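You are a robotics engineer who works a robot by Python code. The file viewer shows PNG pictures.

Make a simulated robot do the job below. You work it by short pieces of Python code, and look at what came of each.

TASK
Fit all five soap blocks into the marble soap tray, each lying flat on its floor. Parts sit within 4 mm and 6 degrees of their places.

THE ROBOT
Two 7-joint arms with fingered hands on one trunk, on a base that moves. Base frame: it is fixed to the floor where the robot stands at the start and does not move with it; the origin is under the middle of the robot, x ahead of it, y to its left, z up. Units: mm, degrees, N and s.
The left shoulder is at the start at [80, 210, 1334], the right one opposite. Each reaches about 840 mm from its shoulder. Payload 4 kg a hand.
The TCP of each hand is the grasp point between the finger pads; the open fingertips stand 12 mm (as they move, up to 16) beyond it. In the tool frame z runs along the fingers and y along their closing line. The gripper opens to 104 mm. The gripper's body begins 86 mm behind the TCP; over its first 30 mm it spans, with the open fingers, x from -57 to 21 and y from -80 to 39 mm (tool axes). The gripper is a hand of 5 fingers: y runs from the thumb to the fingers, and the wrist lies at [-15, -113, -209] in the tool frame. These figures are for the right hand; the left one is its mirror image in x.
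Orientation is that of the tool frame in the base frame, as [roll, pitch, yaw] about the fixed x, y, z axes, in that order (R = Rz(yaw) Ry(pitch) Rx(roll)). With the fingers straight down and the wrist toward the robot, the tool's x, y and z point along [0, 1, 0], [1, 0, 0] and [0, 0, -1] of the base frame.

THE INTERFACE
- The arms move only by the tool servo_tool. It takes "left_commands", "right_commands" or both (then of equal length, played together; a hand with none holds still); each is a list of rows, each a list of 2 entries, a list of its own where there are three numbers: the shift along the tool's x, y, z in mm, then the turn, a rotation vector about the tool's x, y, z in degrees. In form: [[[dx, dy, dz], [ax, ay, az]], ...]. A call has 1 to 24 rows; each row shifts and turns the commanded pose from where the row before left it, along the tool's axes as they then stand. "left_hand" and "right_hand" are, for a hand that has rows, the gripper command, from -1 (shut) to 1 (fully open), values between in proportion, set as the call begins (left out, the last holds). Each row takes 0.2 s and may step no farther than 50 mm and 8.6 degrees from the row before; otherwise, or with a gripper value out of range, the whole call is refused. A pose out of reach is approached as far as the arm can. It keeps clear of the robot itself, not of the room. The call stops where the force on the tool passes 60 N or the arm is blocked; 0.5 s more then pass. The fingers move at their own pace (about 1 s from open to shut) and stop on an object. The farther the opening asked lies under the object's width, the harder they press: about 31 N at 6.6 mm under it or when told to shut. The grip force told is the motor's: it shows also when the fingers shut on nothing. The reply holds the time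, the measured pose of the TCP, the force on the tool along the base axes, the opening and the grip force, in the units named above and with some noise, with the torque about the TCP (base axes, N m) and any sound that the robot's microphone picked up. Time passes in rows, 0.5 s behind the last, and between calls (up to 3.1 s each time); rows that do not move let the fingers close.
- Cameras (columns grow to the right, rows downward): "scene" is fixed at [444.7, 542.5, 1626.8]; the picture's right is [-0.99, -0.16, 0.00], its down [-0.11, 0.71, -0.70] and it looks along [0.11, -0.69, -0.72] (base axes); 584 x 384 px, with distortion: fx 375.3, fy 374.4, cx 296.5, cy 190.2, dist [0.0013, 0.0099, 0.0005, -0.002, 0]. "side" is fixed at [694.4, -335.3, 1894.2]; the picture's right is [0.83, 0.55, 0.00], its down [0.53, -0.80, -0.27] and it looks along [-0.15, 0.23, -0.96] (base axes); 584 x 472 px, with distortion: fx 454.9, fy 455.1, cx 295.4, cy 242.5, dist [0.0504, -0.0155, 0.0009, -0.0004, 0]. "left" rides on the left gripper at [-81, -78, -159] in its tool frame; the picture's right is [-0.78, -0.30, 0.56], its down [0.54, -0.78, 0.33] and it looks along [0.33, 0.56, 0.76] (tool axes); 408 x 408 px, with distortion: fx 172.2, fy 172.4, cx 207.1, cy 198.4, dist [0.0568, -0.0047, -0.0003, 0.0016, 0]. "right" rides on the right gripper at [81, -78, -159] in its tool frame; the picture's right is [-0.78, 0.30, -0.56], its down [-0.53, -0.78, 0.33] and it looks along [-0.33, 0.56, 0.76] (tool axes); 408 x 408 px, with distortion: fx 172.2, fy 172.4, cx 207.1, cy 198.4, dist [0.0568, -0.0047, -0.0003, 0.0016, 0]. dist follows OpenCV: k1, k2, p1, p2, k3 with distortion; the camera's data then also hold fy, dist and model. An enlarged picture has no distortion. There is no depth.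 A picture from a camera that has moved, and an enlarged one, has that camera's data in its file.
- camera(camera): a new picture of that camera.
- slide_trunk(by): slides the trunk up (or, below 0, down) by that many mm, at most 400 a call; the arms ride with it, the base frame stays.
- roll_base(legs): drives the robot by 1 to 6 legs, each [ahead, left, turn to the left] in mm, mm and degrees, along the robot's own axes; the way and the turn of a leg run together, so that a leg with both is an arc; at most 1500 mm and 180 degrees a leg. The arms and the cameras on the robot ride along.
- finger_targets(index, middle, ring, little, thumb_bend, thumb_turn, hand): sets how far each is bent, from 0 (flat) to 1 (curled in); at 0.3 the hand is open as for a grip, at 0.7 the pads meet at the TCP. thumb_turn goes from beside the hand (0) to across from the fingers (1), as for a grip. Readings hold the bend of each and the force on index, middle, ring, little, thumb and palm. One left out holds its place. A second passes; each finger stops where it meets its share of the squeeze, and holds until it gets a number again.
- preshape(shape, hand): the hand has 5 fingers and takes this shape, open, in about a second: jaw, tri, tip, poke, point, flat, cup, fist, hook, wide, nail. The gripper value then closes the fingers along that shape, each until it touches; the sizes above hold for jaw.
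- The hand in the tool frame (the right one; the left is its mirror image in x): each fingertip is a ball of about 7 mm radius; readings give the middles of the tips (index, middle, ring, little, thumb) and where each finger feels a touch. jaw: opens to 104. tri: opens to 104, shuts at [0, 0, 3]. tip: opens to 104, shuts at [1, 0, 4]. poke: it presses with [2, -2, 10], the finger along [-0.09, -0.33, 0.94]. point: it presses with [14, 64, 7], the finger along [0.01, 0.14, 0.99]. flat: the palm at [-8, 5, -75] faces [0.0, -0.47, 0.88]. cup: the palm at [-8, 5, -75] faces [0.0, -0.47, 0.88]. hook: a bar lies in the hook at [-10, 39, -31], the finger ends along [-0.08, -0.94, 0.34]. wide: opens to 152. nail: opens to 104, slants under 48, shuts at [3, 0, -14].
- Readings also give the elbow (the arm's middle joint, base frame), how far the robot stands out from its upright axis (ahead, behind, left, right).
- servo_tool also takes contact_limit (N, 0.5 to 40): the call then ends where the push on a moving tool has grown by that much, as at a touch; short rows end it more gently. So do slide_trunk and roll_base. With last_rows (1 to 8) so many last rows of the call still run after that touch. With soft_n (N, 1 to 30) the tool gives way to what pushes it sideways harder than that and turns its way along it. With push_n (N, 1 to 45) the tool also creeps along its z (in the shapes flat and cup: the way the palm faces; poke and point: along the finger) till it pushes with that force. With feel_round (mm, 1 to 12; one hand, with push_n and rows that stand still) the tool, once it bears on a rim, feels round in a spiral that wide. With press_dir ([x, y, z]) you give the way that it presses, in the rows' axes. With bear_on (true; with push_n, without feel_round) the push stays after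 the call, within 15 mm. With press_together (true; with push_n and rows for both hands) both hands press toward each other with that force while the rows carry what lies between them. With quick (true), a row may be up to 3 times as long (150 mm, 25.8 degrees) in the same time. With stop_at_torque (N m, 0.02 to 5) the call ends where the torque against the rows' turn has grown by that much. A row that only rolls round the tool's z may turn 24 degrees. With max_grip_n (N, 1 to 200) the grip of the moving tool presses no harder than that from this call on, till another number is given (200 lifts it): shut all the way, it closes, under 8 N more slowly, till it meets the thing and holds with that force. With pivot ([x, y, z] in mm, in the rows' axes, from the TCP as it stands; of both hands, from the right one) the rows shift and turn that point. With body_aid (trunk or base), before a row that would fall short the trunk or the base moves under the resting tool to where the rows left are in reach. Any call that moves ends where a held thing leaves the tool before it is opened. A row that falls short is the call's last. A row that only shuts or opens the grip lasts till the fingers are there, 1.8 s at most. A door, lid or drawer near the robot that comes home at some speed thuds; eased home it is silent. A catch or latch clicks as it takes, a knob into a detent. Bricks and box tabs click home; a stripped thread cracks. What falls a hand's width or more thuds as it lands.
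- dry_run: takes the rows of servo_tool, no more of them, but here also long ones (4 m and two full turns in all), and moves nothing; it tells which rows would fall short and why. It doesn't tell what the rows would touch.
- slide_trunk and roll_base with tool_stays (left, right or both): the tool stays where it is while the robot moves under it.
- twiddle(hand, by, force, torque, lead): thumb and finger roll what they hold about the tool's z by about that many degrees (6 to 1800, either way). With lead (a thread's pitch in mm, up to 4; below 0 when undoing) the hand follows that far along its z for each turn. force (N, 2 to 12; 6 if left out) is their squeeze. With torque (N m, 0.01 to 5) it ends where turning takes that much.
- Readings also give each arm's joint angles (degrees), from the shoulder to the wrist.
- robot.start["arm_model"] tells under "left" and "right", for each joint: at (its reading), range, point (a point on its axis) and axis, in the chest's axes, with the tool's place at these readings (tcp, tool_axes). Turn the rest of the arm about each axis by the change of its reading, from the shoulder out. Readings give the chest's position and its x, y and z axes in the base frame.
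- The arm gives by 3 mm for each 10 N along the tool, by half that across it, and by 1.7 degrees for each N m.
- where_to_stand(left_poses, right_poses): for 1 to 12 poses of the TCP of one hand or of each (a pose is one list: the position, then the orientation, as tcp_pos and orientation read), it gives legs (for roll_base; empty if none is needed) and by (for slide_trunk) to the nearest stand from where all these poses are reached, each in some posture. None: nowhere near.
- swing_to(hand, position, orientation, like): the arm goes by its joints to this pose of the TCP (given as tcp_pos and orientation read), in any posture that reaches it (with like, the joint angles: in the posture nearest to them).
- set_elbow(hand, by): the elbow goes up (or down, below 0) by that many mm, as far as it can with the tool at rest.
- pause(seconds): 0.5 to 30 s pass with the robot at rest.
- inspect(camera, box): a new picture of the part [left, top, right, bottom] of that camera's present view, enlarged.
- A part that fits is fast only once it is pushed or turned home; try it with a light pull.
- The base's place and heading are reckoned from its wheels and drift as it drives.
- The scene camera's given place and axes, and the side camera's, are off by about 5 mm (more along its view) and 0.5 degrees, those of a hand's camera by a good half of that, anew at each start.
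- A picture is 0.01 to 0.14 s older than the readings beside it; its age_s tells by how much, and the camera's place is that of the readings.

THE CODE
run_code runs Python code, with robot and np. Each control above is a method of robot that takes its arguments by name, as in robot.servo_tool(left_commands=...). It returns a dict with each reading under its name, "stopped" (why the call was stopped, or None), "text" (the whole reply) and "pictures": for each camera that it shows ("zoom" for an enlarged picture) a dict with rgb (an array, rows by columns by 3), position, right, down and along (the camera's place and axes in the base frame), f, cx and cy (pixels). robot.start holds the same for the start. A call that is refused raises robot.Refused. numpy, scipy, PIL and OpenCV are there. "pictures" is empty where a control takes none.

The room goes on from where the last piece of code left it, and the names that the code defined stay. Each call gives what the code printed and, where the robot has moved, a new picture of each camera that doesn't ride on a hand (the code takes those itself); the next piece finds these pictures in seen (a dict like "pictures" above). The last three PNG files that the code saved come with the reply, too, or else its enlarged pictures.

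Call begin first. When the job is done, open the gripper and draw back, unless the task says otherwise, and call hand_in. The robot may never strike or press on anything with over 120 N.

Request:
begin()

```text
The code runs in /workdir/runs/start0.
time_s: 0.0
left_tcp_pos: [436.2, 133.3, 1163.6]
left_orientation: [-179.9, 0.0, 90.0]
left_force: [-0.3, 0.0, 0.3]
left_moment: [0.04, 0.0, 0.02]
left_gripper_width: 103.9
left_grip_force: 0.1
left_shape: jaw
left_bend: [0.3, 0.3, 0.3, 0.3, 0.3, 0.97]
left_finger forces: [0.0, 0.0, 0.1, 0.0, 0.1, 0.0]
left_fingertips: [[-6.3, 57.6, 3.2], [10.8, 59.3, 4.2], [28.0, 59.9, -0.5], [42.6, 57.5, -19.0], [-0.8, -58.2, 1.1]]
left_joint angles: [-46.8, 45.1, 37.1, 123.0, -34.8, -115.3, -18.3]
left_elbow: [211.0, 53.5, 1109.6]
right_tcp_pos: [448.6, -215.0, 1120.8]
right_orientation: [-180.0, -0.1, 89.9]
right_force: [0.1, 0.3, -0.8]
right_moment: [0.0, -0.01, 0.02]
right_gripper_width: 103.6
right_grip_force: 0.1
right_shape: jaw
right_bend: [0.3, 0.3, 0.3, 0.3, 0.3, 0.97]
right_finger forces: [0.0, 0.0, 0.0, 0.0, 0.0, 0.0]
right_fingertips: [[6.6, 58.0, 3.4], [-11.4, 59.3, 3.6], [-29.0, 59.6, -0.1], [-44.0, 56.9, -19.9], [-0.3, -58.9, 1.8]]
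right_joint angles: [5.2, 28.3, -0.8, 122.6, 3.3, -113.8, -1.9]
right_elbow: [201.4, -221.9, 1061.8]
trunk travel left (down, up): [-709.0, 131.0]
robot x, y, heading: [-3.1, 0.0, -0.1]
stands out: [525.0, 270.0, 301.0, 281.0]
chest position: [2.7, -0.7, 1334.6]
chest axes: [[1.0, 0.0, -0.0022], [0.0, 1.0, 0.0005], [0.0022, -0.0005, 1.0]]
at 0 s; pictures: scene, side
```

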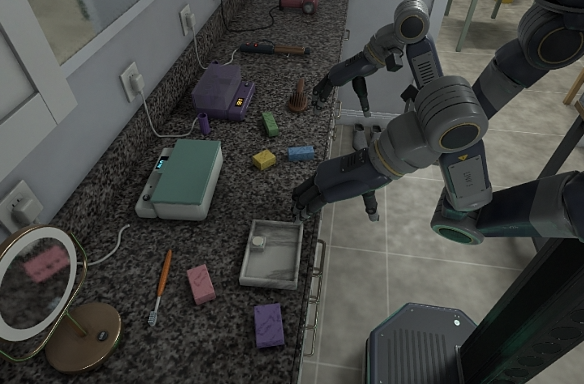

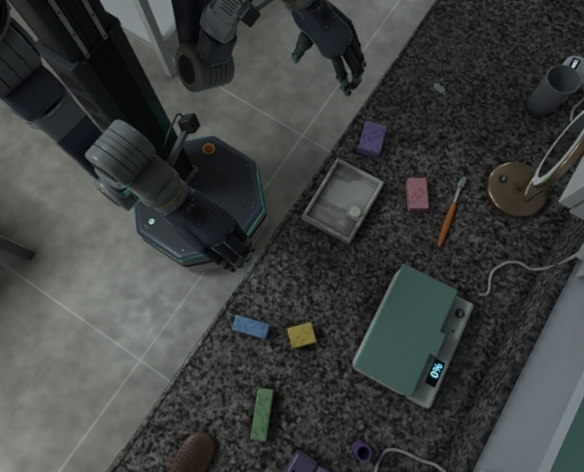

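```python
from PIL import Image
import cv2
print(robot.start.keys())
for k,p in robot.start['pictures'].items():
    print(k,{a:(b if a!='rgb' else b.shape) for a,b in p.items()})
z1=robot.inspect(camera='side',box=[290,145,400,255])['pictures']['zoom']
z2=robot.inspect(camera='scene',box=[220,200,320,300])['pictures']['zoom']
print({a:(b if a!='rgb' else b.shape) for a,b in z1.items()})
print(robot.start['arm_model'])
```

```text
dict_keys(['stopped', 'text', 'time_s', 'left_tcp_pos', 'left_orientation', 'left_force', 'left_moment', 'left_gripper_width', 'left_grip_force', 'left_shape', 'left_bend', 'left_finger forces', 'left_fingertips', 'left_joint angles', 'left_elbow', 'right_tcp_pos', 'right_orientation', 'right_force', 'right_moment', 'right_gripper_width', 'right_grip_force', 'right_shape', 'right_bend', 'right_finger forces', 'right_fingertips', 'right_joint angles', 'right_elbow', 'trunk travel left (down, up)', 'robot x, y, heading', 'stands out', 'chest position', 'chest axes', 'pictures', 'arm_model'])
scene {'position': array([ 444.7,  542.5, 1626.8]), 'right': array([-0.9871, -0.1598,  0.    ]), 'down': array([-0.1143,  0.7059, -0.699 ]), 'along': array([ 0.1117, -0.69  , -0.7151]), 'f': 375.3, 'cx': 296.5, 'cy': 190.2, 'fy': 374.4, 'dist': array([ 0.0013,  0.0099,  0.0005, -0.002 ,  0.    ]), 'model': 'radial', 'age_s': 0.098, 'rgb': (384, 584, 3)}
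right {'position': array([ 369.6, -135.2, 1280.6]), 'right': array([ 0.2946, -0.7783,  0.5545]), 'down': array([-0.7778, -0.5324, -0.334 ]), 'along': array([ 0.5552, -0.333 , -0.7622]), 'f': 172.2, 'cx': 207.1, 'cy': 198.4, 'fy': 172.4, 'dist': array([ 0.0568, -0.0047, -0.0003,  0.0016,  0.    ]), 'model': 'radial', 'age_s': 0.025, 'rgb': (408, 408, 3)}
left {'position': array([ 359.6,   51.8, 1323.7]), 'right': array([-0.2969, -0.7767, -0.5556]), 'down': array([-0.7771,  0.5346, -0.332 ]), 'along': array([ 0.5549,  0.3332, -0.7623]), 'f': 172.2, 'cx': 207.1, 'cy': 198.4, 'fy': 172.4, 'dist': array([ 0.0568, -0.0047, -0.0003,  0.0016,  0.    ]), 'model': 'radial', 'age_s': 0.04, 'rgb': (408, 408, 3)}
side {'position': array([ 694.4, -335.3, 1894.2]), 'right': array([0.8338, 0.552 , 0.    ]), 'down': array([ 0.5314, -0.8027, -0.2707]), 'along': array([-0.1494,  0.2257, -0.9627]), 'f': 454.9, 'cx': 295.4, 'cy': 242.5, 'fy': 455.1, 'dist': array([ 0.0504, -0.0155,  0.0009, -0.0004,  0.    ]), 'model': 'radial', 'age_s': 0.074, 'rgb': (472, 584, 3)}
{'position': array([ 694.4, -335.3, 1894.2]), 'right': array([0.8338, 0.552 , 0.    ]), 'down': array([ 0.5314, -0.8027, -0.2707]), 'along': array([-0.1494,  0.2257, -0.9627]), 'f': 1967.7, 'cx': 78.0, 'cy': 420.7, 'age_s': 0.074, 'rgb': (475, 584, 3)}
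{'left': {'at': [-46.8, 45.08, 37.09, 123.04, -34.77, -115.31, -18.27], 'range': [[-107.0, 107.0], [-66.0, 124.0], [-147.0, 147.0], [2.0, 147.0], [-164.0, 164.0], [-115.0, 115.0], [-172.0, 172.0]], 'point': [[76.9, 210.7, 70.2], [77.0, 210.7, 0.2], [120.8, 164.2, -63.3], [206.4, 55.7, -222.6], [230.1, 91.5, -134.5], [316.9, 149.4, 40.8], [359.3, 149.4, -14.9]], 'axis': [[-0.0022, 0.0005, 1.0], [-0.729, -0.6845, -0.0013], [-0.4863, 0.5166, 0.7047], [-0.2909, -0.8562, 0.4269], [-0.4255, -0.2838, -0.8593], [0.2496, -0.9495, 0.19], [-0.6045, 0.0005, 0.7966]], 'slides': [False, False, False, False, False, False, False], 'tcp': [431.1, 134.3, -168.0], 'tool_axes': [[0.0002, 1.0, -0.0005], [1.0, -0.0002, 0.0034], [0.0034, -0.0005, -1.0]]}, 'right': {'at': [5.22, 28.25, -0.77, 122.58, 3.31, -113.77, -1.94], 'range': [[-107.0, 107.0], [-66.0, 124.0], [-147.0, 147.0], [2.0, 147.0], [-164.0, 164.0], [-115.0, 115.0], [-172.0, 172.0]], 'point': [[76.9, -209.3, 70.4], [77.0, -209.3, 0.4], [119.6, -213.2, -78.8], [201.5, -221.1, -273.1], [230.5, -222.7, -179.4], [329.3, -229.4, -1.1], [371.7, -229.4, -56.8]], 'axis': [[0.0022, -0.0005, -1.0], [-0.091, -0.9958, 0.0003], [0.4733, -0.0435, -0.8798], [-0.0792, -0.9968, 0.0067], [0.4844, -0.0326, 0.8743], [-0.0287, -0.9994, -0.0213], [0.605, -0.0004, -0.7962]], 'slides': [False, False, False, False, False, False, False], 'tcp': [443.7, -214.4, -209.8], 'tool_axes': [[0.0018, 1.0, 0.0008], [1.0, -0.0018, 0.004], [0.004, 0.0008, -1.0]]}}
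at 0 s; pictures: 002_zoom.png, 003_zoom.png
```

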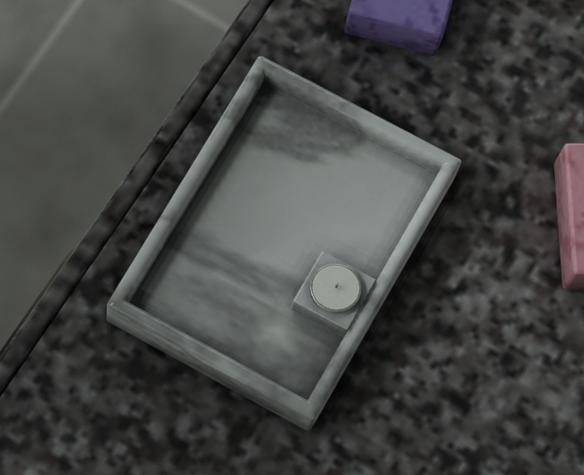

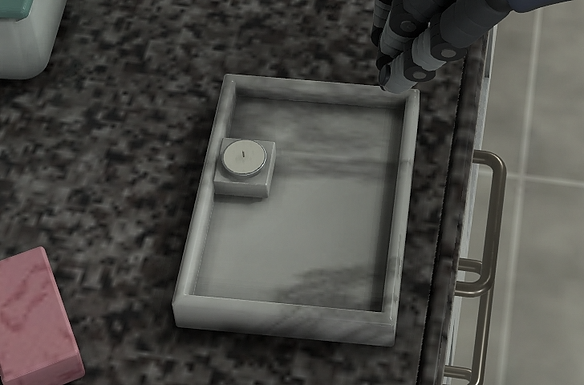

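```python
import pickle, os
Z={}
def zoom(name,cam,box,save=True):
    z=robot.inspect(camera=cam,box=box)['pictures']['zoom']
    Z[name]=z
    if save: Image.fromarray(z['rgb']).save(name+'.png')
    return z
Z['tray_side']=z1; Z['tray_scene']=z2
a=zoom('pp_side','side',[345,112,445,222],False)
b=zoom('pp_scene','scene',[178,255,298,355],False)
c=zoom('by_side','side',[225,300,325,365],False)
d=zoom('by_scene','scene',[243,105,323,175],False)
e=zoom('g_side','side',[222,378,302,448],False)
def mont(ims,name):
    h=max(i.shape[0] for i in ims)
    out=np.hstack([np.pad(i,((0,h-i.shape[0]),(0,0),(0,0))) for i in ims])
    Image.fromarray(out).save(name)
mont([a['rgb'],b['rgb']],'m1.png');mont([c['rgb'],d['rgb']],'m2.png');mont([e['rgb']],'m3.png')
for k,z in Z.items(): print(k,z['rgb'].shape,z['f'],z['cx'],z['cy'])
```

```text
tray_side (475, 584, 3) 1967.7 78.0 420.7
tray_scene (385, 584, 3) 1442.0 393.4 -37.8
pp_side (475, 584, 3) 1972.0 -138.0 563.4
pp_scene (385, 584, 3) 1443.2 516.1 -249.4
by_side (475, 584, 3) 2663.9 410.9 -287.3
by_scene (385, 584, 3) 2058.8 365.8 468.6
g_side (475, 584, 3) 3143.3 521.2 -929.7
at 0 s; pictures: m1.png, m2.png, m3.png
```

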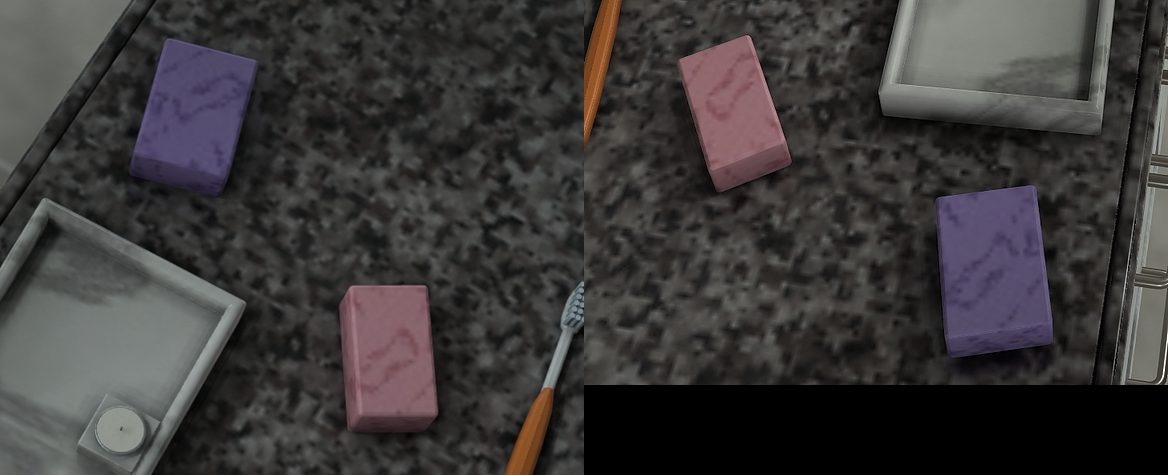

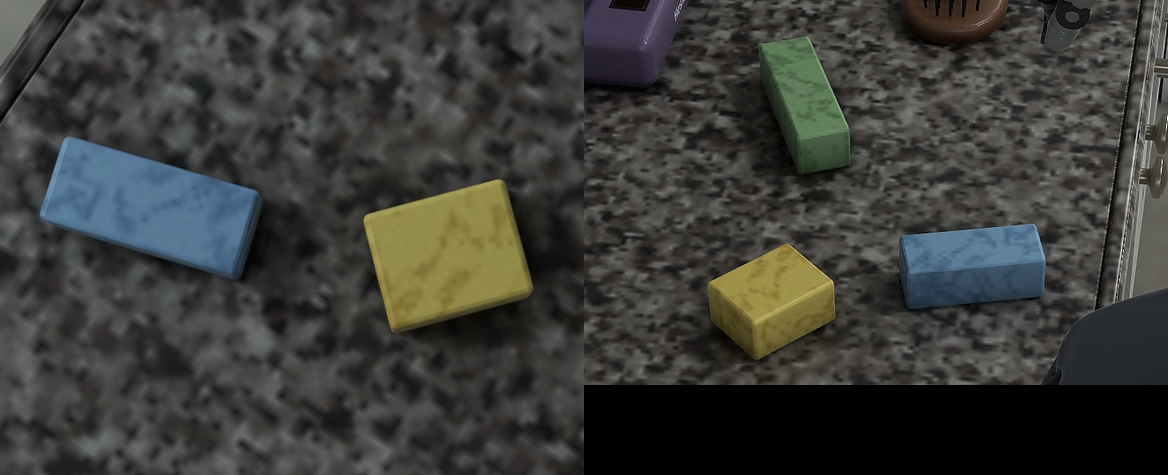

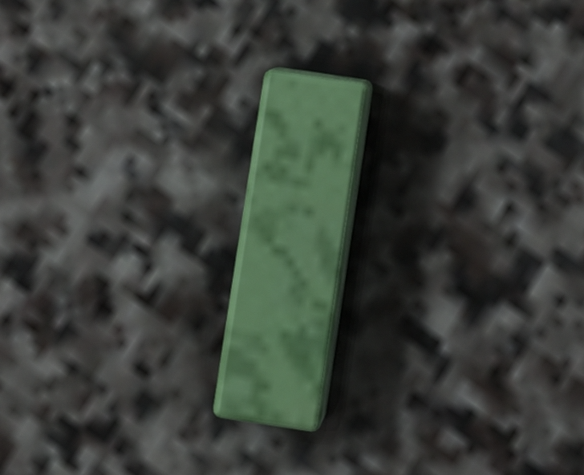

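```python
def ray(p,uv):
    u,v=uv
    if 'dist' in p:
        K=np.array([[p['f'],0,p['cx']],[0,p['fy'],p['cy']],[0,0,1]])
        x,y=cv2.undistortPoints(np.array([[[u,v]]],float),K,np.array(p['dist']))[0,0]
    else:
        x=(u-p['cx'])/p['f'];y=(v-p['cy'])/p['f']
    d=np.array(p['along'])+x*np.array(p['right'])+y*np.array(p['down'])
    return np.array(p['position'],float),d/np.linalg.norm(d)
def proj(p,X):
    X=np.atleast_2d(X)-np.array(p['position'])
    z=X@np.array(p['along']);x=X@np.array(p['right'])/z;y=X@np.array(p['down'])/z
    if 'dist' in p:
        k1,k2,p1,p2,k3=p['dist'];r2=x*x+y*y;s=1+k1*r2+k2*r2*r2+k3*r2**3
        x,y=x*s+2*p1*x*y+p2*(r2+2*x*x),y*s+p1*(r2+2*y*y)+2*p2*x*y
        return np.c_[p['f']*x+p['cx'],p['fy']*y+p['cy']]
    return np.c_[p['f']*x+p['cx'],p['f']*y+p['cy']]
def tri(*obs):
    A=np.zeros((3,3));b=np.zeros(3);R=[]
    for p,uv in obs:
        o,d=ray(p,uv);M=np.eye(3)-np.outer(d,d);A+=M;b+=M@o;R.append((o,M))
    X=np.linalg.solve(A,b)
    return X,[float(np.linalg.norm(M@(X-o))) for o,M in R]
def onz(p,uv,z):
    o,d=ray(p,uv);return o+d*(z-o[2])/d[2]
np.set_printoptions(precision=1,suppress=True,linewidth=150)
def show(name,pa,pb,A,B):
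    P=[]
    for a,b in zip(A,B):
        X,e=tri((pa,a),(pb,b));P.append(X);print(name,X,np.round(e,1))
    P=np.array(P);print('  sides',np.linalg.norm(P-np.roll(P,-1,0),axis=1),'c',P.mean(0))
    return P
show('tray',Z['tray_side'],Z['tray_scene'],[(261,56),(461,159),(314,422),(107,304)],[(395,323),(173,305),(224,74),(420,90)])
show('post',Z['tray_side'],Z['tray_scene'],[(323,251),(376,279),(347,329),(293,301)],[(267,184),(214,179),(224,137),(276,141)])
show('purple',Z['pp_side'],Z['pp_scene'],[(166,38),(259,61),(226,176),(134,153)],[(1052-584,326),(946-584,339),(936-584,197),(1036-584,185)])
show('pink',Z['pp_side'],Z['pp_scene'],[(351,285),(428,285),(438,415),(359,417)],[(786-584,141),(711-584,169),(679-584,60),(750-584,35)])
show('blue',Z['by_side'],Z['by_scene'],[(66,137),(260,190),(237,278),(40,219)],[(1044-584,260),(906-584,272),(899-584,235),(1036-584,224)])
show('yellow',Z['by_side'],Z['by_scene'],[(363,214),(504,179),(533,295),(392,332)],[(834-584,281),(754-584,321),(708-584,283),(790-584,243)])
show('green',Z['g_side'],Z['by_scene'],[(266,68),(370,80),(319,431),(213,416)],[(849-584,130),(797-584,139),(759-584,44),(808-584,37)])
```

```text
tray [510.5 126.2 905.6] [0.7 0.7]
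tray [635.  134.7 905.8] [2.4 2.4]
tray [646.8 -35.5 906.4] [2.9 2.9]
tray [520.3 -41.6 907.5] [1.7 1.7]
  sides [124.8 170.6 126.7 168. ] c [578.1  45.9 906.3]
post [600.4  46.7 908.9] [2. 2.]
post [632.5  48.7 909.5] [2.3 2.3]
post [634.3  16.4 909.2] [2.4 2.4]
post [602.   14.  908.7] [2.1 2.1]
  sides [32.1 32.3 32.3 32.8] c [617.3  31.5 909.1]
purple [515.2 248.7 903.7] [1.6 1.6]
purple [566.4 264.2 905.2] [1.4 1.4]
purple [588.2 191.8 907.7] [2.2 2.2]
purple [537.7 176.  906.5] [1.3 1.3]
  sides [53.4 75.7 52.9 76.1] c [551.9 220.2 905.8]
pink [677.5 173.1 908.3] [2.1 2.1]
pink [712.3 195.9 908.7] [2.1 2.1]
pink [753.5 133.6 908.9] [2.6 2.6]
pink [719.2 110.  907.6] [2.7 2.7]
  sides [41.6 74.7 41.6 75.6] c [715.6 153.1 908.4]
blue [ 528.7 -309.   914.2] [2.6 2.6]
blue [ 599.3 -285.5  915.7] [3.1 3.1]
blue [ 609.3 -316.1  915. ] [2.4 2.4]
blue [ 537.4 -338.4  914.2] [2. 2.]
  sides [74.4 32.2 75.2 30.7] c [ 568.7 -312.3  914.8]
yellow [ 635.4 -272.   915.9] [3.3 3.3]
yellow [ 670.6 -233.4  916.2] [2.7 2.7]
yellow [ 702.  -262.   913.7] [3. 3.]
yellow [ 666.5 -301.   914. ] [2.5 2.5]
  sides [52.2 42.6 52.8 42.5] c [ 668.6 -267.1  914.9]
green [ 652.8 -403.2  916.8] [3.7 3.7]
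green [ 680.3 -388.9  917.5] [3.6 3.6]
green [ 722.3 -476.3  918.9] [3.7 3.7]
green [ 694.9 -490.   917.9] [3.9 3.9]
  sides [31.  97.  30.7 96.4] c [ 687.6 -439.6  917.8]
at 0 s; pictures: none, as the robot has not moved
```

```python
from scipy.spatial.transform import Rotation as Rot
def Rm(o): return Rot.from_euler('xyz',o,degrees=True).as_matrix()
def Rdown(a):
    # closing line (tool y) points at heading a in the base frame
    return Rm([180,0,90+a])
S={'r':robot.start}
def upd(r): S['r']=r; return r
def pose(h,r=None):
    r=r or S['r']; return np.array(r[h+'_tcp_pos'],float),Rm(r[h+'_orientation'])
def rows_to(p0,R0,p1,R1,step=40,astep=7,n=None):
    rv=Rot.from_matrix(R0.T@R1).as_rotvec(degrees=True)
    if n is None: n=int(max(1,np.ceil(np.linalg.norm(p1-p0)/step),np.ceil(np.linalg.norm(rv)/astep)))
    rows=[];R=R0.copy()
    for i in range(n):
        rows.append([(R.T@((p1-p0)/n)).tolist(),(rv/n).tolist()])
        R=R@Rot.from_rotvec(rv/n,degrees=True).as_matrix()
    return rows
def brief(h,r=None):
    r=r or S['r']
    print(h,'t',r['time_s'],'pos',r[h+'_tcp_pos'],'ori',r[h+'_orientation'],'F',r[h+'_force'],'w',r[h+'_gripper_width'],'g',r[h+'_grip_force'],'stop',r['stopped'])
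rl=robot.camera(camera='left');rr=robot.camera(camera='right')
print(rl.keys()); print(rl['text'])
mont([cv2.resize(rl['pictures']['left']['rgb'],None,fx=1.5,fy=1.5),cv2.resize(rr['pictures']['right']['rgb'],None,fx=1.5,fy=1.5)],'m1.png')
p,R=pose('left')
for tgt,a in [([560,60,1000],0),([560,60,920],0),([552,220,905],17),([552,220,905],-73),([716,153,905],33),([716,153,905],-57),([560,95,910],93),([600,0,910],93)]:
    d=robot.dry_run(left_commands=rows_to(p,R,np.array(tgt,float),Rdown(a),n=6));print(tgt,a,d['text'])
```

```text
dict_keys(['stopped', 'text', 'taken', 'pictures'])
taken
[560, 60, 1000] 0 every row is in reach
left fingertips at the last pose, as now bent (base frame): [[617.0, 54.0, 998.0], [618.0, 71.0, 997.0], [619.0, 88.0, 1001.0], [616.0, 103.0, 1020.0], [500.0, 61.0, 999.0]]
[560, 60, 920] 0 every row is in reach
left fingertips at the last pose, as now bent (base frame): [[617.0, 54.0, 918.0], [618.0, 71.0, 917.0], [619.0, 88.0, 921.0], [616.0, 103.0, 940.0], [500.0, 61.0, 919.0]]
[552, 220, 905] 17 every row is in reach
left fingertips at the last pose, as now bent (base frame): [[609.0, 232.0, 903.0], [605.0, 248.0, 902.0], [601.0, 265.0, 906.0], [593.0, 278.0, 925.0], [495.0, 203.0, 904.0]]
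[552, 220, 905] -73 every row is in reach
left fingertips at the last pose, as now bent (base frame): [[562.0, 163.0, 903.0], [579.0, 167.0, 902.0], [596.0, 171.0, 906.0], [609.0, 178.0, 925.0], [534.0, 277.0, 904.0]]
[716, 153, 905] 33 every row is in reach
left fingertips at the last pose, as now bent (base frame): [[767.0, 180.0, 904.0], [759.0, 195.0, 903.0], [750.0, 210.0, 907.0], [740.0, 221.0, 926.0], [666.0, 121.0, 904.0]]
[716, 153, 905] -57 left hand would fall short: row 6 (row 6: joint 4 at its end (1 is at the shoulder); short by 23.0 mm and 3.0 degrees; the last pose is in reach with the trunk moved by -100.0 mm; with body_aid the robot looks for a place from which the rows are in reach)
left fingertips at the last pose, as now bent (base frame): [[742.0, 101.0, 904.0], [757.0, 110.0, 903.0], [772.0, 118.0, 907.0], [782.0, 129.0, 926.0], [683.0, 203.0, 904.0]]
[560, 95, 910] 93 every row is in reach
left fingertips at the last pose, as now bent (base frame): [[562.0, 154.0, 908.0], [545.0, 154.0, 907.0], [528.0, 154.0, 911.0], [513.0, 150.0, 930.0], [562.0, 36.0, 909.0]]
[600, 0, 910] 93 left hand would fall short: row 6 (row 6: joint 4 at its end (1 is at the shoulder); short by 31.0 mm and 9.0 degrees; no clear posture reaches the last pose from here; it does with the base 71.0 mm ahead and -71.0 to the left; it does with the tool turned by [-20.0, -22.0, 0.0] degrees about the base axes; with body_aid the robot looks for a place from which the rows are in reach)
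left fingertips at the last pose, as now bent (base frame): [[602.0, 59.0, 908.0], [585.0, 59.0, 907.0], [568.0, 59.0, 911.0], [553.0, 55.0, 930.0], [602.0, -59.0, 909.0]]
at 0 s; pictures: scene, side, m1.png
```

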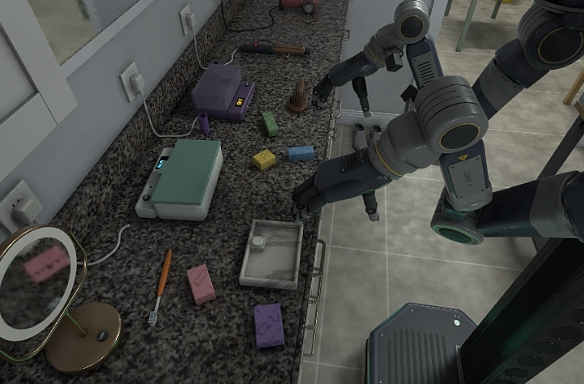

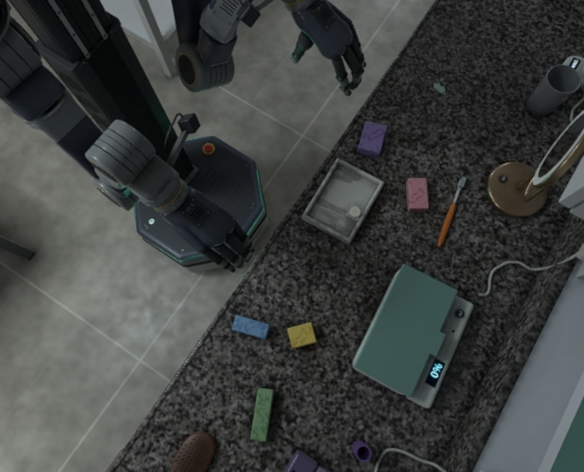

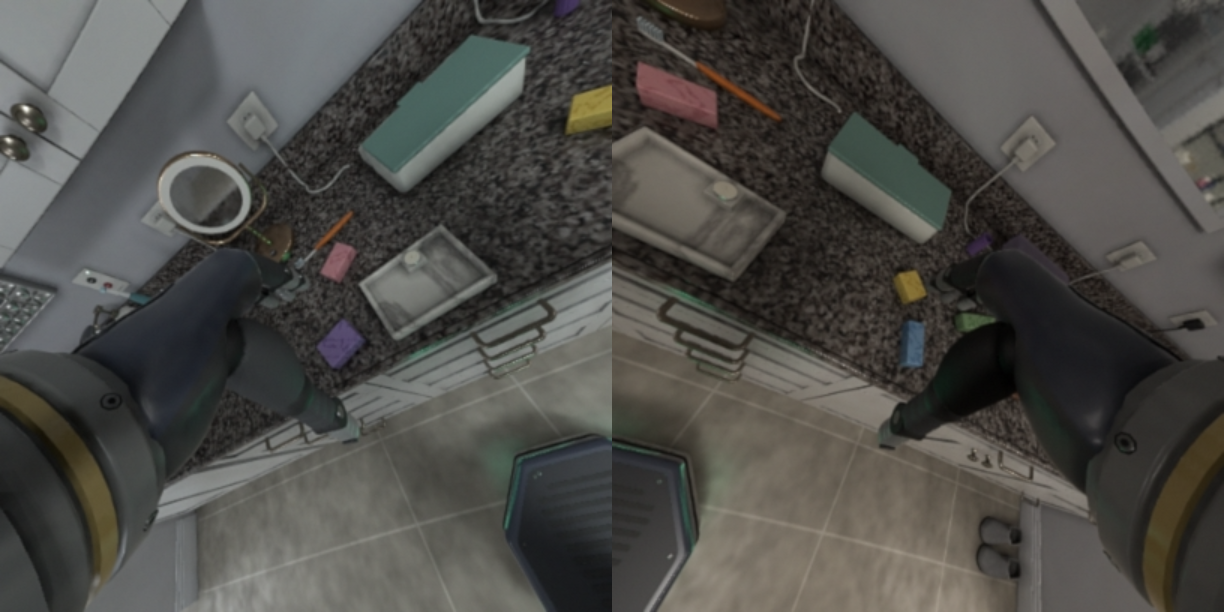

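```python
def P6(x,y,z,a): return [x,y,z,180,0,90+a]
L=[P6(552,220,900,17),P6(716,153,900,33),P6(600,-10,915,-86.5),P6(560,95,915,-86.5),P6(600,-10,980,-86.5),P6(560,95,980,-86.5)]
Rr=[P6(569,-312,900,-72),P6(669,-267,900,-42),P6(688,-440,900,26),P6(545,15,915,3.5),P6(615,85,915,3.5),P6(585,40,915,3.5)]
print(robot.where_to_stand(left_poses=L,right_poses=Rr)['text'])
L2=[P6(552,220,900,-73),P6(716,153,900,-57),P6(600,-10,915,3.5),P6(560,95,915,3.5)]
print(robot.where_to_stand(left_poses=L2)['text'])
for h,PP in (('left',L+L2),('right',Rr+[P6(569,-312,900,18),P6(615,85,915,93.5),P6(669,-267,900,48),P6(585,40,915,93.5)])):
    p,R=pose(h)
    for q in PP:
        d=robot.dry_run(**{h+'_commands':rows_to(p,R,np.array(q[:3],float),Rm(q[3:]),n=8)});print(h,q,d['text'].split('\n')[0])
```

```text
legs: [[150.0, 0.0, 0.0]]
by: -100.0
legs: [[150.0, 0.0, 0.0]]
by: -100.0
left [552, 220, 900, 180, 0, 107] every row is in reach
left [716, 153, 900, 180, 0, 123] every row is in reach
left [600, -10, 915, 180, 0, 3.5] every row is in reach
left [560, 95, 915, 180, 0, 3.5] every row is in reach
left [600, -10, 980, 180, 0, 3.5] every row is in reach
left [560, 95, 980, 180, 0, 3.5] every row is in reach
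left [552, 220, 900, 180, 0, 17] every row is in reach
left [716, 153, 900, 180, 0, 33] left hand would fall short: row 8 (row 8: joint 4 at its end (1 is at the shoulder); short by 25.0 mm and 4.0 degrees; the last pose is in reach with the trunk moved by -100.0 mm; with body_aid the robot looks for a place from which the rows are in reach)
left [600, -10, 915, 180, 0, 93.5] every row is in reach
left [560, 95, 915, 180, 0, 93.5] every row is in reach
right [569, -312, 900, 180, 0, 18] every row is in reach
right [669, -267, 900, 180, 0, 48] every row is in reach
right [688, -440, 900, 180, 0, 116] right hand would fall short: row 8 (row 8: joint 4 at its end (1 is at the shoulder); short by 30.0 mm and 2.0 degrees; the last pose is in reach with the trunk moved by -150.0 mm; with body_aid the robot looks for a place from which the rows are in reach)
right [545, 15, 915, 180, 0, 93.5] every row is in reach
right [615, 85, 915, 180, 0, 93.5] every row is in reach
right [585, 40, 915, 180, 0, 93.5] every row is in reach
right [569, -312, 900, 180, 0, 108] every row is in reach
right [615, 85, 915, 180, 0, 183.5] right hand would fall short: row 8 (row 8: joint 4 at its end (1 is at the shoulder); short by 18.0 mm and 4.0 degrees; the last pose is in reach with the trunk moved by -100.0 mm; with body_aid the robot looks for a place from which the rows are in reach)
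right [669, -267, 900, 180, 0, 138] every row is in reach
right [585, 40, 915, 180, 0, 183.5] every row is in reach
at 0 s; pictures: scene, side
```

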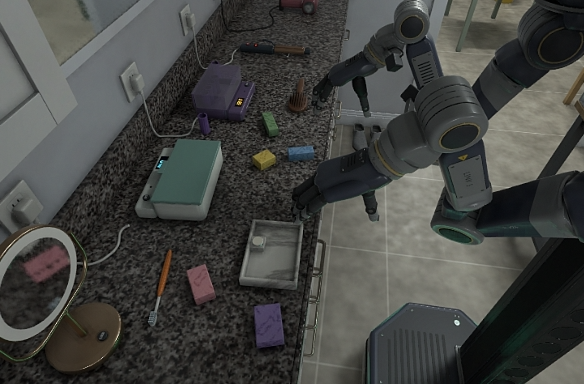

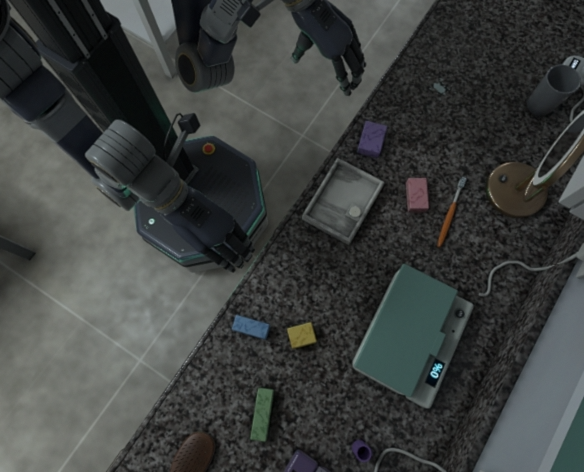

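```python
def move(h,p1,R1=None,step=40,astep=7,n=None,tail=0,quiet=False,**kw):
    p0,R0=pose(h)
    if R1 is None: R1=R0
    if np.isscalar(R1): R1=Rdown(R1)
    rows=rows_to(p0,R0,np.array(p1,float),R1,step,astep,n)+[[[0,0,0],[0,0,0]]]*tail
    while rows:
        r=upd(robot.servo_tool(**{h+'_commands':rows[:24]},**kw)); rows=rows[24:]
        if r['stopped']: break
    if not quiet: brief(h)
    return r
r=move('left',[520,230,1220],0); print(r['text'])
r=move('right',[520,-230,1220],0)
r=upd(robot.slide_trunk(by=-160)); print(r['text'])
for h,PP in (('left',L+L2),('right',Rr+[P6(569,-312,900,18),P6(615,85,915,93.5),P6(669,-267,900,48),P6(585,40,915,93.5)])):
    p,R=pose(h)
    for q in PP:
        d=robot.dry_run(**{h+'_commands':rows_to(p,R,np.array(q[:3],float),Rm(q[3:]),n=8)});print(h,q,d['text'].split('\n')[0])
```

```text
left t 1.8 pos [520.2, 229.7, 1221.2] ori [-179.9, -0.1, 90.0] F [0.2, -0.5, 0.1] w 103.9 g 0.0 stop None
time_s: 1.8
left_tcp_pos: [520.2, 229.7, 1221.2]
left_orientation: [-179.9, -0.1, 90.0]
left_force: [0.2, -0.5, 0.1]
left_moment: [-0.02, 0.02, -0.04]
left_gripper_width: 103.9
left_grip_force: 0.0
left_shape: jaw
left_bend: [0.3, 0.3, 0.3, 0.3, 0.3, 0.97]
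left_finger forces: [0.1, 0.0, 0.0, 0.0, 0.0, 0.0]
left_fingertips: [[-6.3, 57.6, 3.2], [10.8, 59.3, 4.2], [28.0, 59.9, -0.5], [42.6, 57.5, -19.0], [-0.8, -58.2, 1.1]]
left_joint angles: [-34.3, 73.7, 52.4, 103.6, -47.1, -105.9, -44.2]
left_elbow: [306.7, 37.6, 1237.2]
right_tcp_pos: [448.7, -214.5, 1121.1]
right_orientation: [-179.9, -0.1, 89.9]
right_force: [-0.2, 0.1, -0.2]
right_moment: [-0.01, 0.0, -0.01]
right_gripper_width: 103.6
right_grip_force: 0.1
right_shape: jaw
right_bend: [0.3, 0.3, 0.3, 0.3, 0.3, 0.97]
right_finger forces: [0.1, 0.1, 0.1, 0.1, 0.0, 0.0]
right_fingertips: [[6.6, 58.0, 3.4], [-11.4, 59.3, 3.6], [-29.0, 59.6, -0.1], [-44.0, 56.9, -19.9], [-0.3, -58.9, 1.8]]
right_joint angles: [5.2, 28.2, -0.8, 122.6, 3.3, -113.8, -1.9]
right_elbow: [203.8, -221.2, 1056.7]
left joints allow a turn about the tool's z of: [100.0, -140.0]
trunk travel left (down, up): [-709.0, 131.0]
robot x, y, heading: [-3.1, 0.0, -0.1]
stands out: [596.0, 270.0, 299.0, 281.0]
chest position: [3.6, -1.0, 1333.9]
chest axes: [[1.0, 0.0, -0.0026], [0.0, 1.0, 0.0004], [0.0026, -0.0004, 1.0]]
right t 3.6 pos [519.1, -231.9, 1219.7] ori [179.9, -0.1, 90.0] F [0.0, 0.0, 0.8] w 103.6 g 0.0 stop None
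time_s: 6.1
left_tcp_pos: [518.6, 229.0, 1062.3]
left_orientation: [-179.9, -0.1, 90.0]
left_force: [0.1, 0.3, -0.7]
left_moment: [-0.01, -0.03, 0.01]
left_gripper_width: 103.9
left_grip_force: 0.1
left_shape: jaw
left_bend: [0.3, 0.3, 0.3, 0.3, 0.3, 0.97]
left_finger forces: [0.1, 0.0, 0.0, 0.0, 0.0, 0.0]
left_fingertips: [[-6.3, 57.6, 3.2], [10.8, 59.3, 4.2], [28.0, 59.9, -0.5], [42.6, 57.5, -19.0], [-0.8, -58.2, 1.1]]
left_joint angles: [-34.6, 73.8, 52.7, 103.9, -47.3, -105.8, -44.4]
left_elbow: [302.9, 37.3, 1082.0]
right_tcp_pos: [517.8, -230.9, 1061.5]
right_orientation: [179.9, -0.1, 90.0]
right_force: [-0.4, 0.4, -0.1]
right_moment: [-0.01, 0.02, 0.02]
right_gripper_width: 103.6
right_grip_force: 0.0
right_shape: jaw
right_bend: [0.3, 0.3, 0.3, 0.3, 0.3, 0.97]
right_finger forces: [0.0, 0.0, 0.1, 0.1, 0.1, 0.1]
right_fingertips: [[6.6, 58.0, 3.4], [-11.4, 59.3, 3.6], [-29.0, 59.6, -0.1], [-44.0, 56.9, -19.9], [-0.3, -58.9, 1.8]]
right_joint angles: [31.9, 60.8, -31.6, 104.1, 33.6, -114.1, 21.2]
right_elbow: [290.8, -352.7, 1015.9]
trunk travel left (down, up): [-549.0, 291.0]
robot x, y, heading: [-3.1, 0.0, -0.1]
stands out: [595.0, 270.0, 299.0, 423.0]
chest position: [2.3, -1.4, 1174.8]
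chest axes: [[1.0, 0.0, -0.0026], [0.0, 1.0, 0.0006], [0.0026, -0.0006, 1.0]]
left [552, 220, 900, 180, 0, 107] every row is in reach
left [716, 153, 900, 180, 0, 123] every row is in reach
left [600, -10, 915, 180, 0, 3.5] every row is in reach
left [560, 95, 915, 180, 0, 3.5] every row is in reach
left [600, -10, 980, 180, 0, 3.5] every row is in reach
left [560, 95, 980, 180, 0, 3.5] every row is in reach
left [552, 220, 900, 180, 0, 17] every row is in reach
left [716, 153, 900, 180, 0, 33] every row is in reach
left [600, -10, 915, 180, 0, 93.5] every row is in reach
left [560, 95, 915, 180, 0, 93.5] every row is in reach
right [569, -312, 900, 180, 0, 18] every row is in reach
right [669, -267, 900, 180, 0, 48] every row is in reach
right [688, -440, 900, 180, 0, 116] every row is in reach
right [545, 15, 915, 180, 0, 93.5] every row is in reach
right [615, 85, 915, 180, 0, 93.5] every row is in reach
right [585, 40, 915, 180, 0, 93.5] every row is in reach
right [569, -312, 900, 180, 0, 108] every row is in reach
right [615, 85, 915, 180, 0, 183.5] every row is in reach
right [669, -267, 900, 180, 0, 138] every row is in reach
right [585, 40, 915, 180, 0, 183.5] every row is in reach
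at 6 s; pictures: scene, side
```

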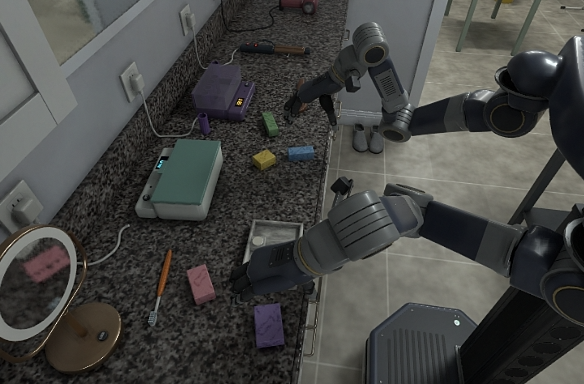

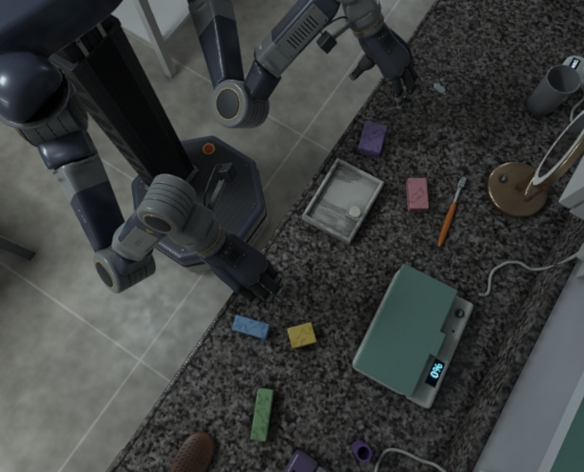

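```python
V=[]  # all views
def campic(cam):
    p=robot.camera(camera=cam)['pictures'][cam]; p['cam']=cam; return p
def snap(cam,pts,margin=8,p=None,minw=60):
    p=p or campic(cam)
    uv=proj(p,np.array(pts,float));H,W=p['rgb'].shape[:2]
    lo=uv.min(0)-margin;hi=uv.max(0)+margin
    c=(lo+hi)/2;s=np.maximum(hi-lo,minw)
    lo=np.maximum(c-s/2,0);hi=np.minimum(c+s/2,[W,H])
    z=robot.inspect(camera=cam,box=[int(lo[0]),int(lo[1]),int(hi[0]),int(hi[1])])['pictures']['zoom'];z['cam']=cam
    return z
TR=[[510,126,906],[635,135,906],[647,-36,906],[520,-42,906],[510,126,880],[635,135,880],[647,-36,880],[520,-42,880]]
def grid(ims,name,nc=3):
    h=max(i.shape[0] for i in ims);w=max(i.shape[1] for i in ims)
    ims=[np.pad(i,((0,h-i.shape[0]),(0,w-i.shape[1]),(0,0))) for i in ims]
    while len(ims)%nc: ims.append(np.zeros_like(ims[0]))
    Image.fromarray(np.vstack([np.hstack(ims[i:i+nc]) for i in range(0,len(ims),nc)])).save(name)
ims=[];raw=[]
for tgt,a in [([570,170,990],0),([640,140,980],-45),([680,80,980],-86),([590,190,1000],25)]:
    move('left',tgt,a,tail=3)
    p=campic('left');z=snap('left',TR,p=p);p['r']=S['r'];z['r']=S['r'];V+= [p,z];ims.append(z['rgb']);raw.append(p['rgb'])
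    print(p['position'],z['position'],z['f'],S['r']['left_elbow'],S['r']['left_joint angles'])
grid(ims,'m1.png',2);grid(raw,'m2.png',2)
```

```text
left t 8.0 pos [568.6, 170.3, 989.5] ori [179.8, 0.2, 90.0] F [0.0, 0.3, 1.0] w 103.9 g 0.1 stop None
[ 491.2   89.4 1148. ] [ 491.2   89.4 1148. ] 410.6 [262.7, 18.4, 1033.1] [-42.4, 63.9, 57.7, 95.7, -40.8, -90.5, -31.4]
left t 10.1 pos [641.1, 140.1, 981.5] ori [-179.7, -0.3, 45.1] F [0.0, 0.6, -0.2] w 103.9 g 0.1 stop None
[ 529.5  136.5 1140.2] [ 529.5  136.5 1140.2] 415.3 [333.6, 81.6, 1078.6] [-23.8, 73.8, 56.9, 63.5, -23.5, -96.8, -65.7]
left t 11.9 pos [680.4, 82.7, 979.3] ori [-179.9, -0.2, 6.0] F [-0.5, 0.1, 0.1] w 103.9 g 0.0 stop None
[ 591.6  152.5 1138.6] [ 591.6  152.5 1138.6] 411.2 [377.5, 179.9, 1165.5] [-2.6, 90.6, 53.0, 3.6, -16.3, -88.4, -84.0]
left t 15.9 pos [587.9, 190.4, 999.9] ori [-179.8, 0.3, 115.2] F [0.4, 0.3, -0.1] w 103.9 g 0.1 stop None
[ 551.6   84.3 1159.1] [ 551.6   84.3 1159.1] 350.7 [267.7, 17.0, 1043.2] [-42.1, 66.4, 54.1, 88.8, -57.5, -85.0, -4.4]
at 16 s; pictures: scene, side, m1.png, m2.png
```

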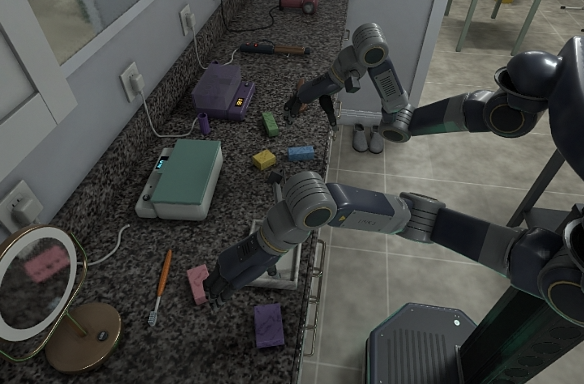

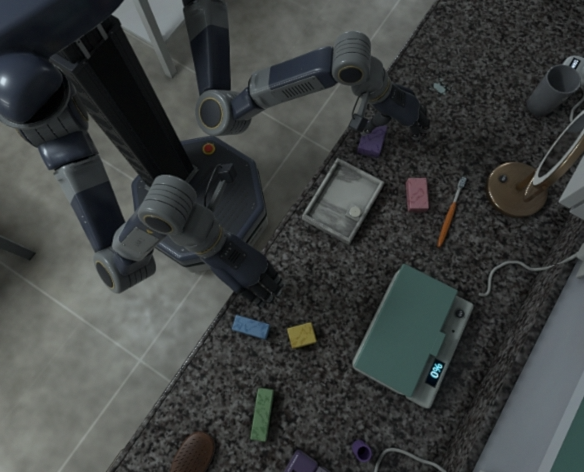

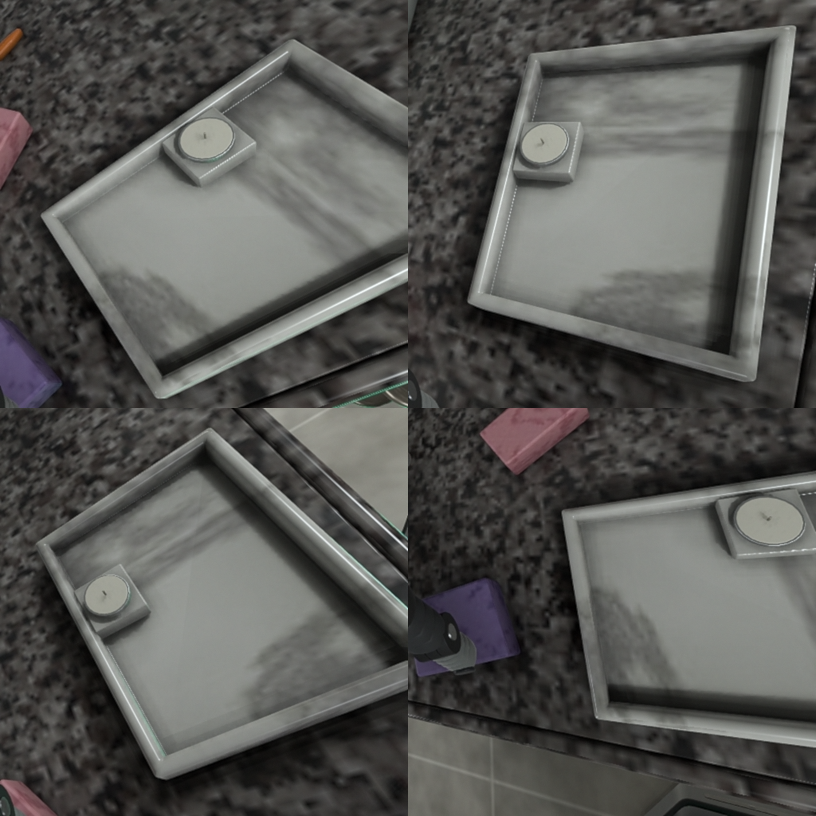

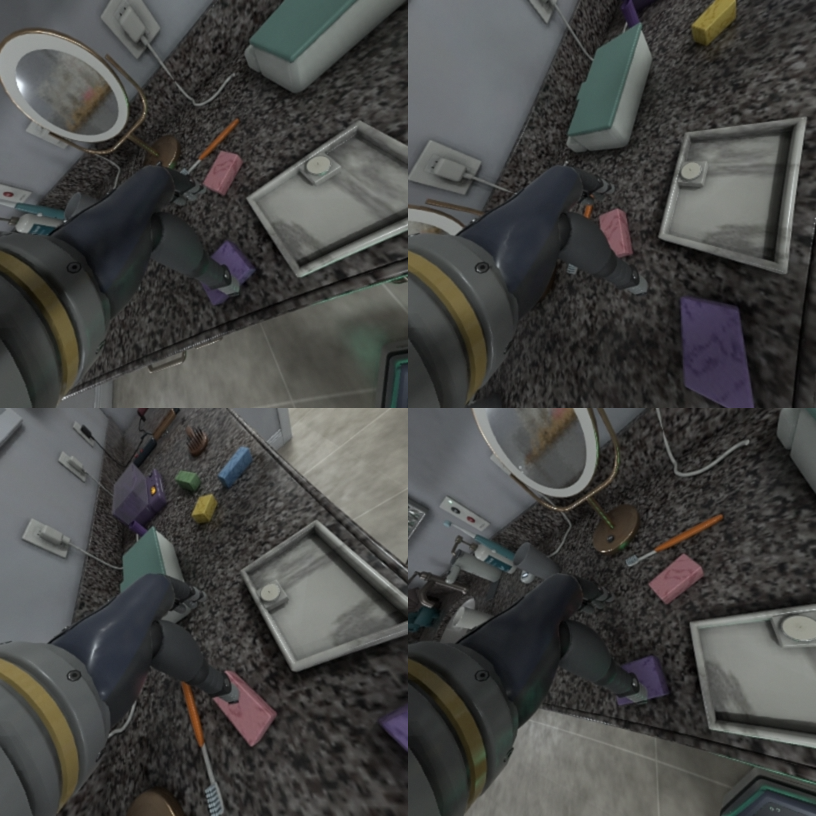

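```python
move('left',[560,300,1030],-20,tail=3)
p=campic('left');p['r']=S['r'];V.append(p)
z=snap('left',[[515,249,905],[566,264,905],[588,192,905],[538,176,880],[712,196,905],[753,133,905],[719,110,880]],p=p);z['r']=S['r'];V.append(z)
ims=[z['rgb']];raw=[p['rgb']]
move('left',[480,380,1080],-20)
for tgt,a in [([600,-40,1000],0),([640,-30,1000],45),([650,30,1000],86),([570,-60,1000],-20)]:
    move('right',tgt,a,tail=3)
    p=campic('right');z=snap('right',TR,p=p);p['r']=S['r'];z['r']=S['r'];V+= [p,z];ims.append(z['rgb']);raw.append(p['rgb'])
    print(p['position'],z['position'],z['f'],S['r']['right_elbow'],S['r']['right_joint angles'])
move('right',[600,-380,1030],10,tail=3)
p=campic('right');p['r']=S['r'];V.append(p)
z=snap('right',[[528,-309,910],[537,-338,880],[670,-233,910],[702,-262,910],[722,-476,910],[695,-490,880]],p=p);z['r']=S['r'];V.append(z)
ims.append(z['rgb']);raw.append(p['rgb'])
grid(ims,'m1.png',3);grid(raw,'m2.png',3)
```

```text
left t 18.9 pos [561.7, 298.7, 1028.1] ori [180.0, 0.1, 70.2] F [-0.5, 0.2, 0.5] w 103.9 g 0.0 stop None
left t 20.2 pos [478.2, 381.6, 1078.6] ori [-180.0, -0.1, 69.6] F [-0.8, 0.5, -0.7] w 103.9 g 0.0 stop None
right t 22.6 pos [603.8, -40.3, 1000.7] ori [-179.9, 0.2, 90.1] F [-0.2, -0.5, 0.8] w 103.6 g 0.0 stop None
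[ 525.3   41.5 1161.3] [ 525.3   41.5 1161.3] 400.4 [344.5, -254.0, 1035.8] [6.2, 65.4, -45.3, 79.2, 22.6, -97.0, 40.3]
right t 24.7 pos [638.9, -32.1, 1001.3] ori [180.0, 0.2, 134.7] F [0.0, -0.9, 0.8] w 103.6 g 0.0 stop None
[ 525.3  -27.6 1159.3] [ 525.3  -27.6 1159.3] 437.7 [352.3, -265.9, 1056.6] [9.1, 69.9, -40.0, 62.0, 51.3, -82.0, -12.2]
right t 27.4 pos [650.9, 28.7, 997.7] ori [-179.9, -0.1, 175.8] F [0.4, -0.2, -0.5] w 103.6 g 0.0 stop None
[ 563.5  -44.3 1157.3] [ 563.5  -44.3 1157.3] 430.5 [375.8, -184.3, 1140.4] [-7.7, 86.7, -34.3, 16.5, 69.1, -85.9, -67.0]
right t 32.0 pos [569.5, -59.4, 999.7] ori [179.9, -0.2, 70.3] F [0.0, 0.1, 0.5] w 103.6 g 0.1 stop None
[ 521.3   42.7 1158.8] [ 521.3   42.7 1158.8] 442.4 [337.3, -248.7, 1029.7] [5.1, 63.5, -47.4, 85.7, 14.3, -110.3, 59.3]
right t 35.0 pos [596.8, -377.9, 1030.2] ori [-179.9, -0.2, 99.7] F [-0.2, -0.1, -0.3] w 103.6 g 0.1 stop None
at 35 s; pictures: scene, side, m1.png, m2.png
```

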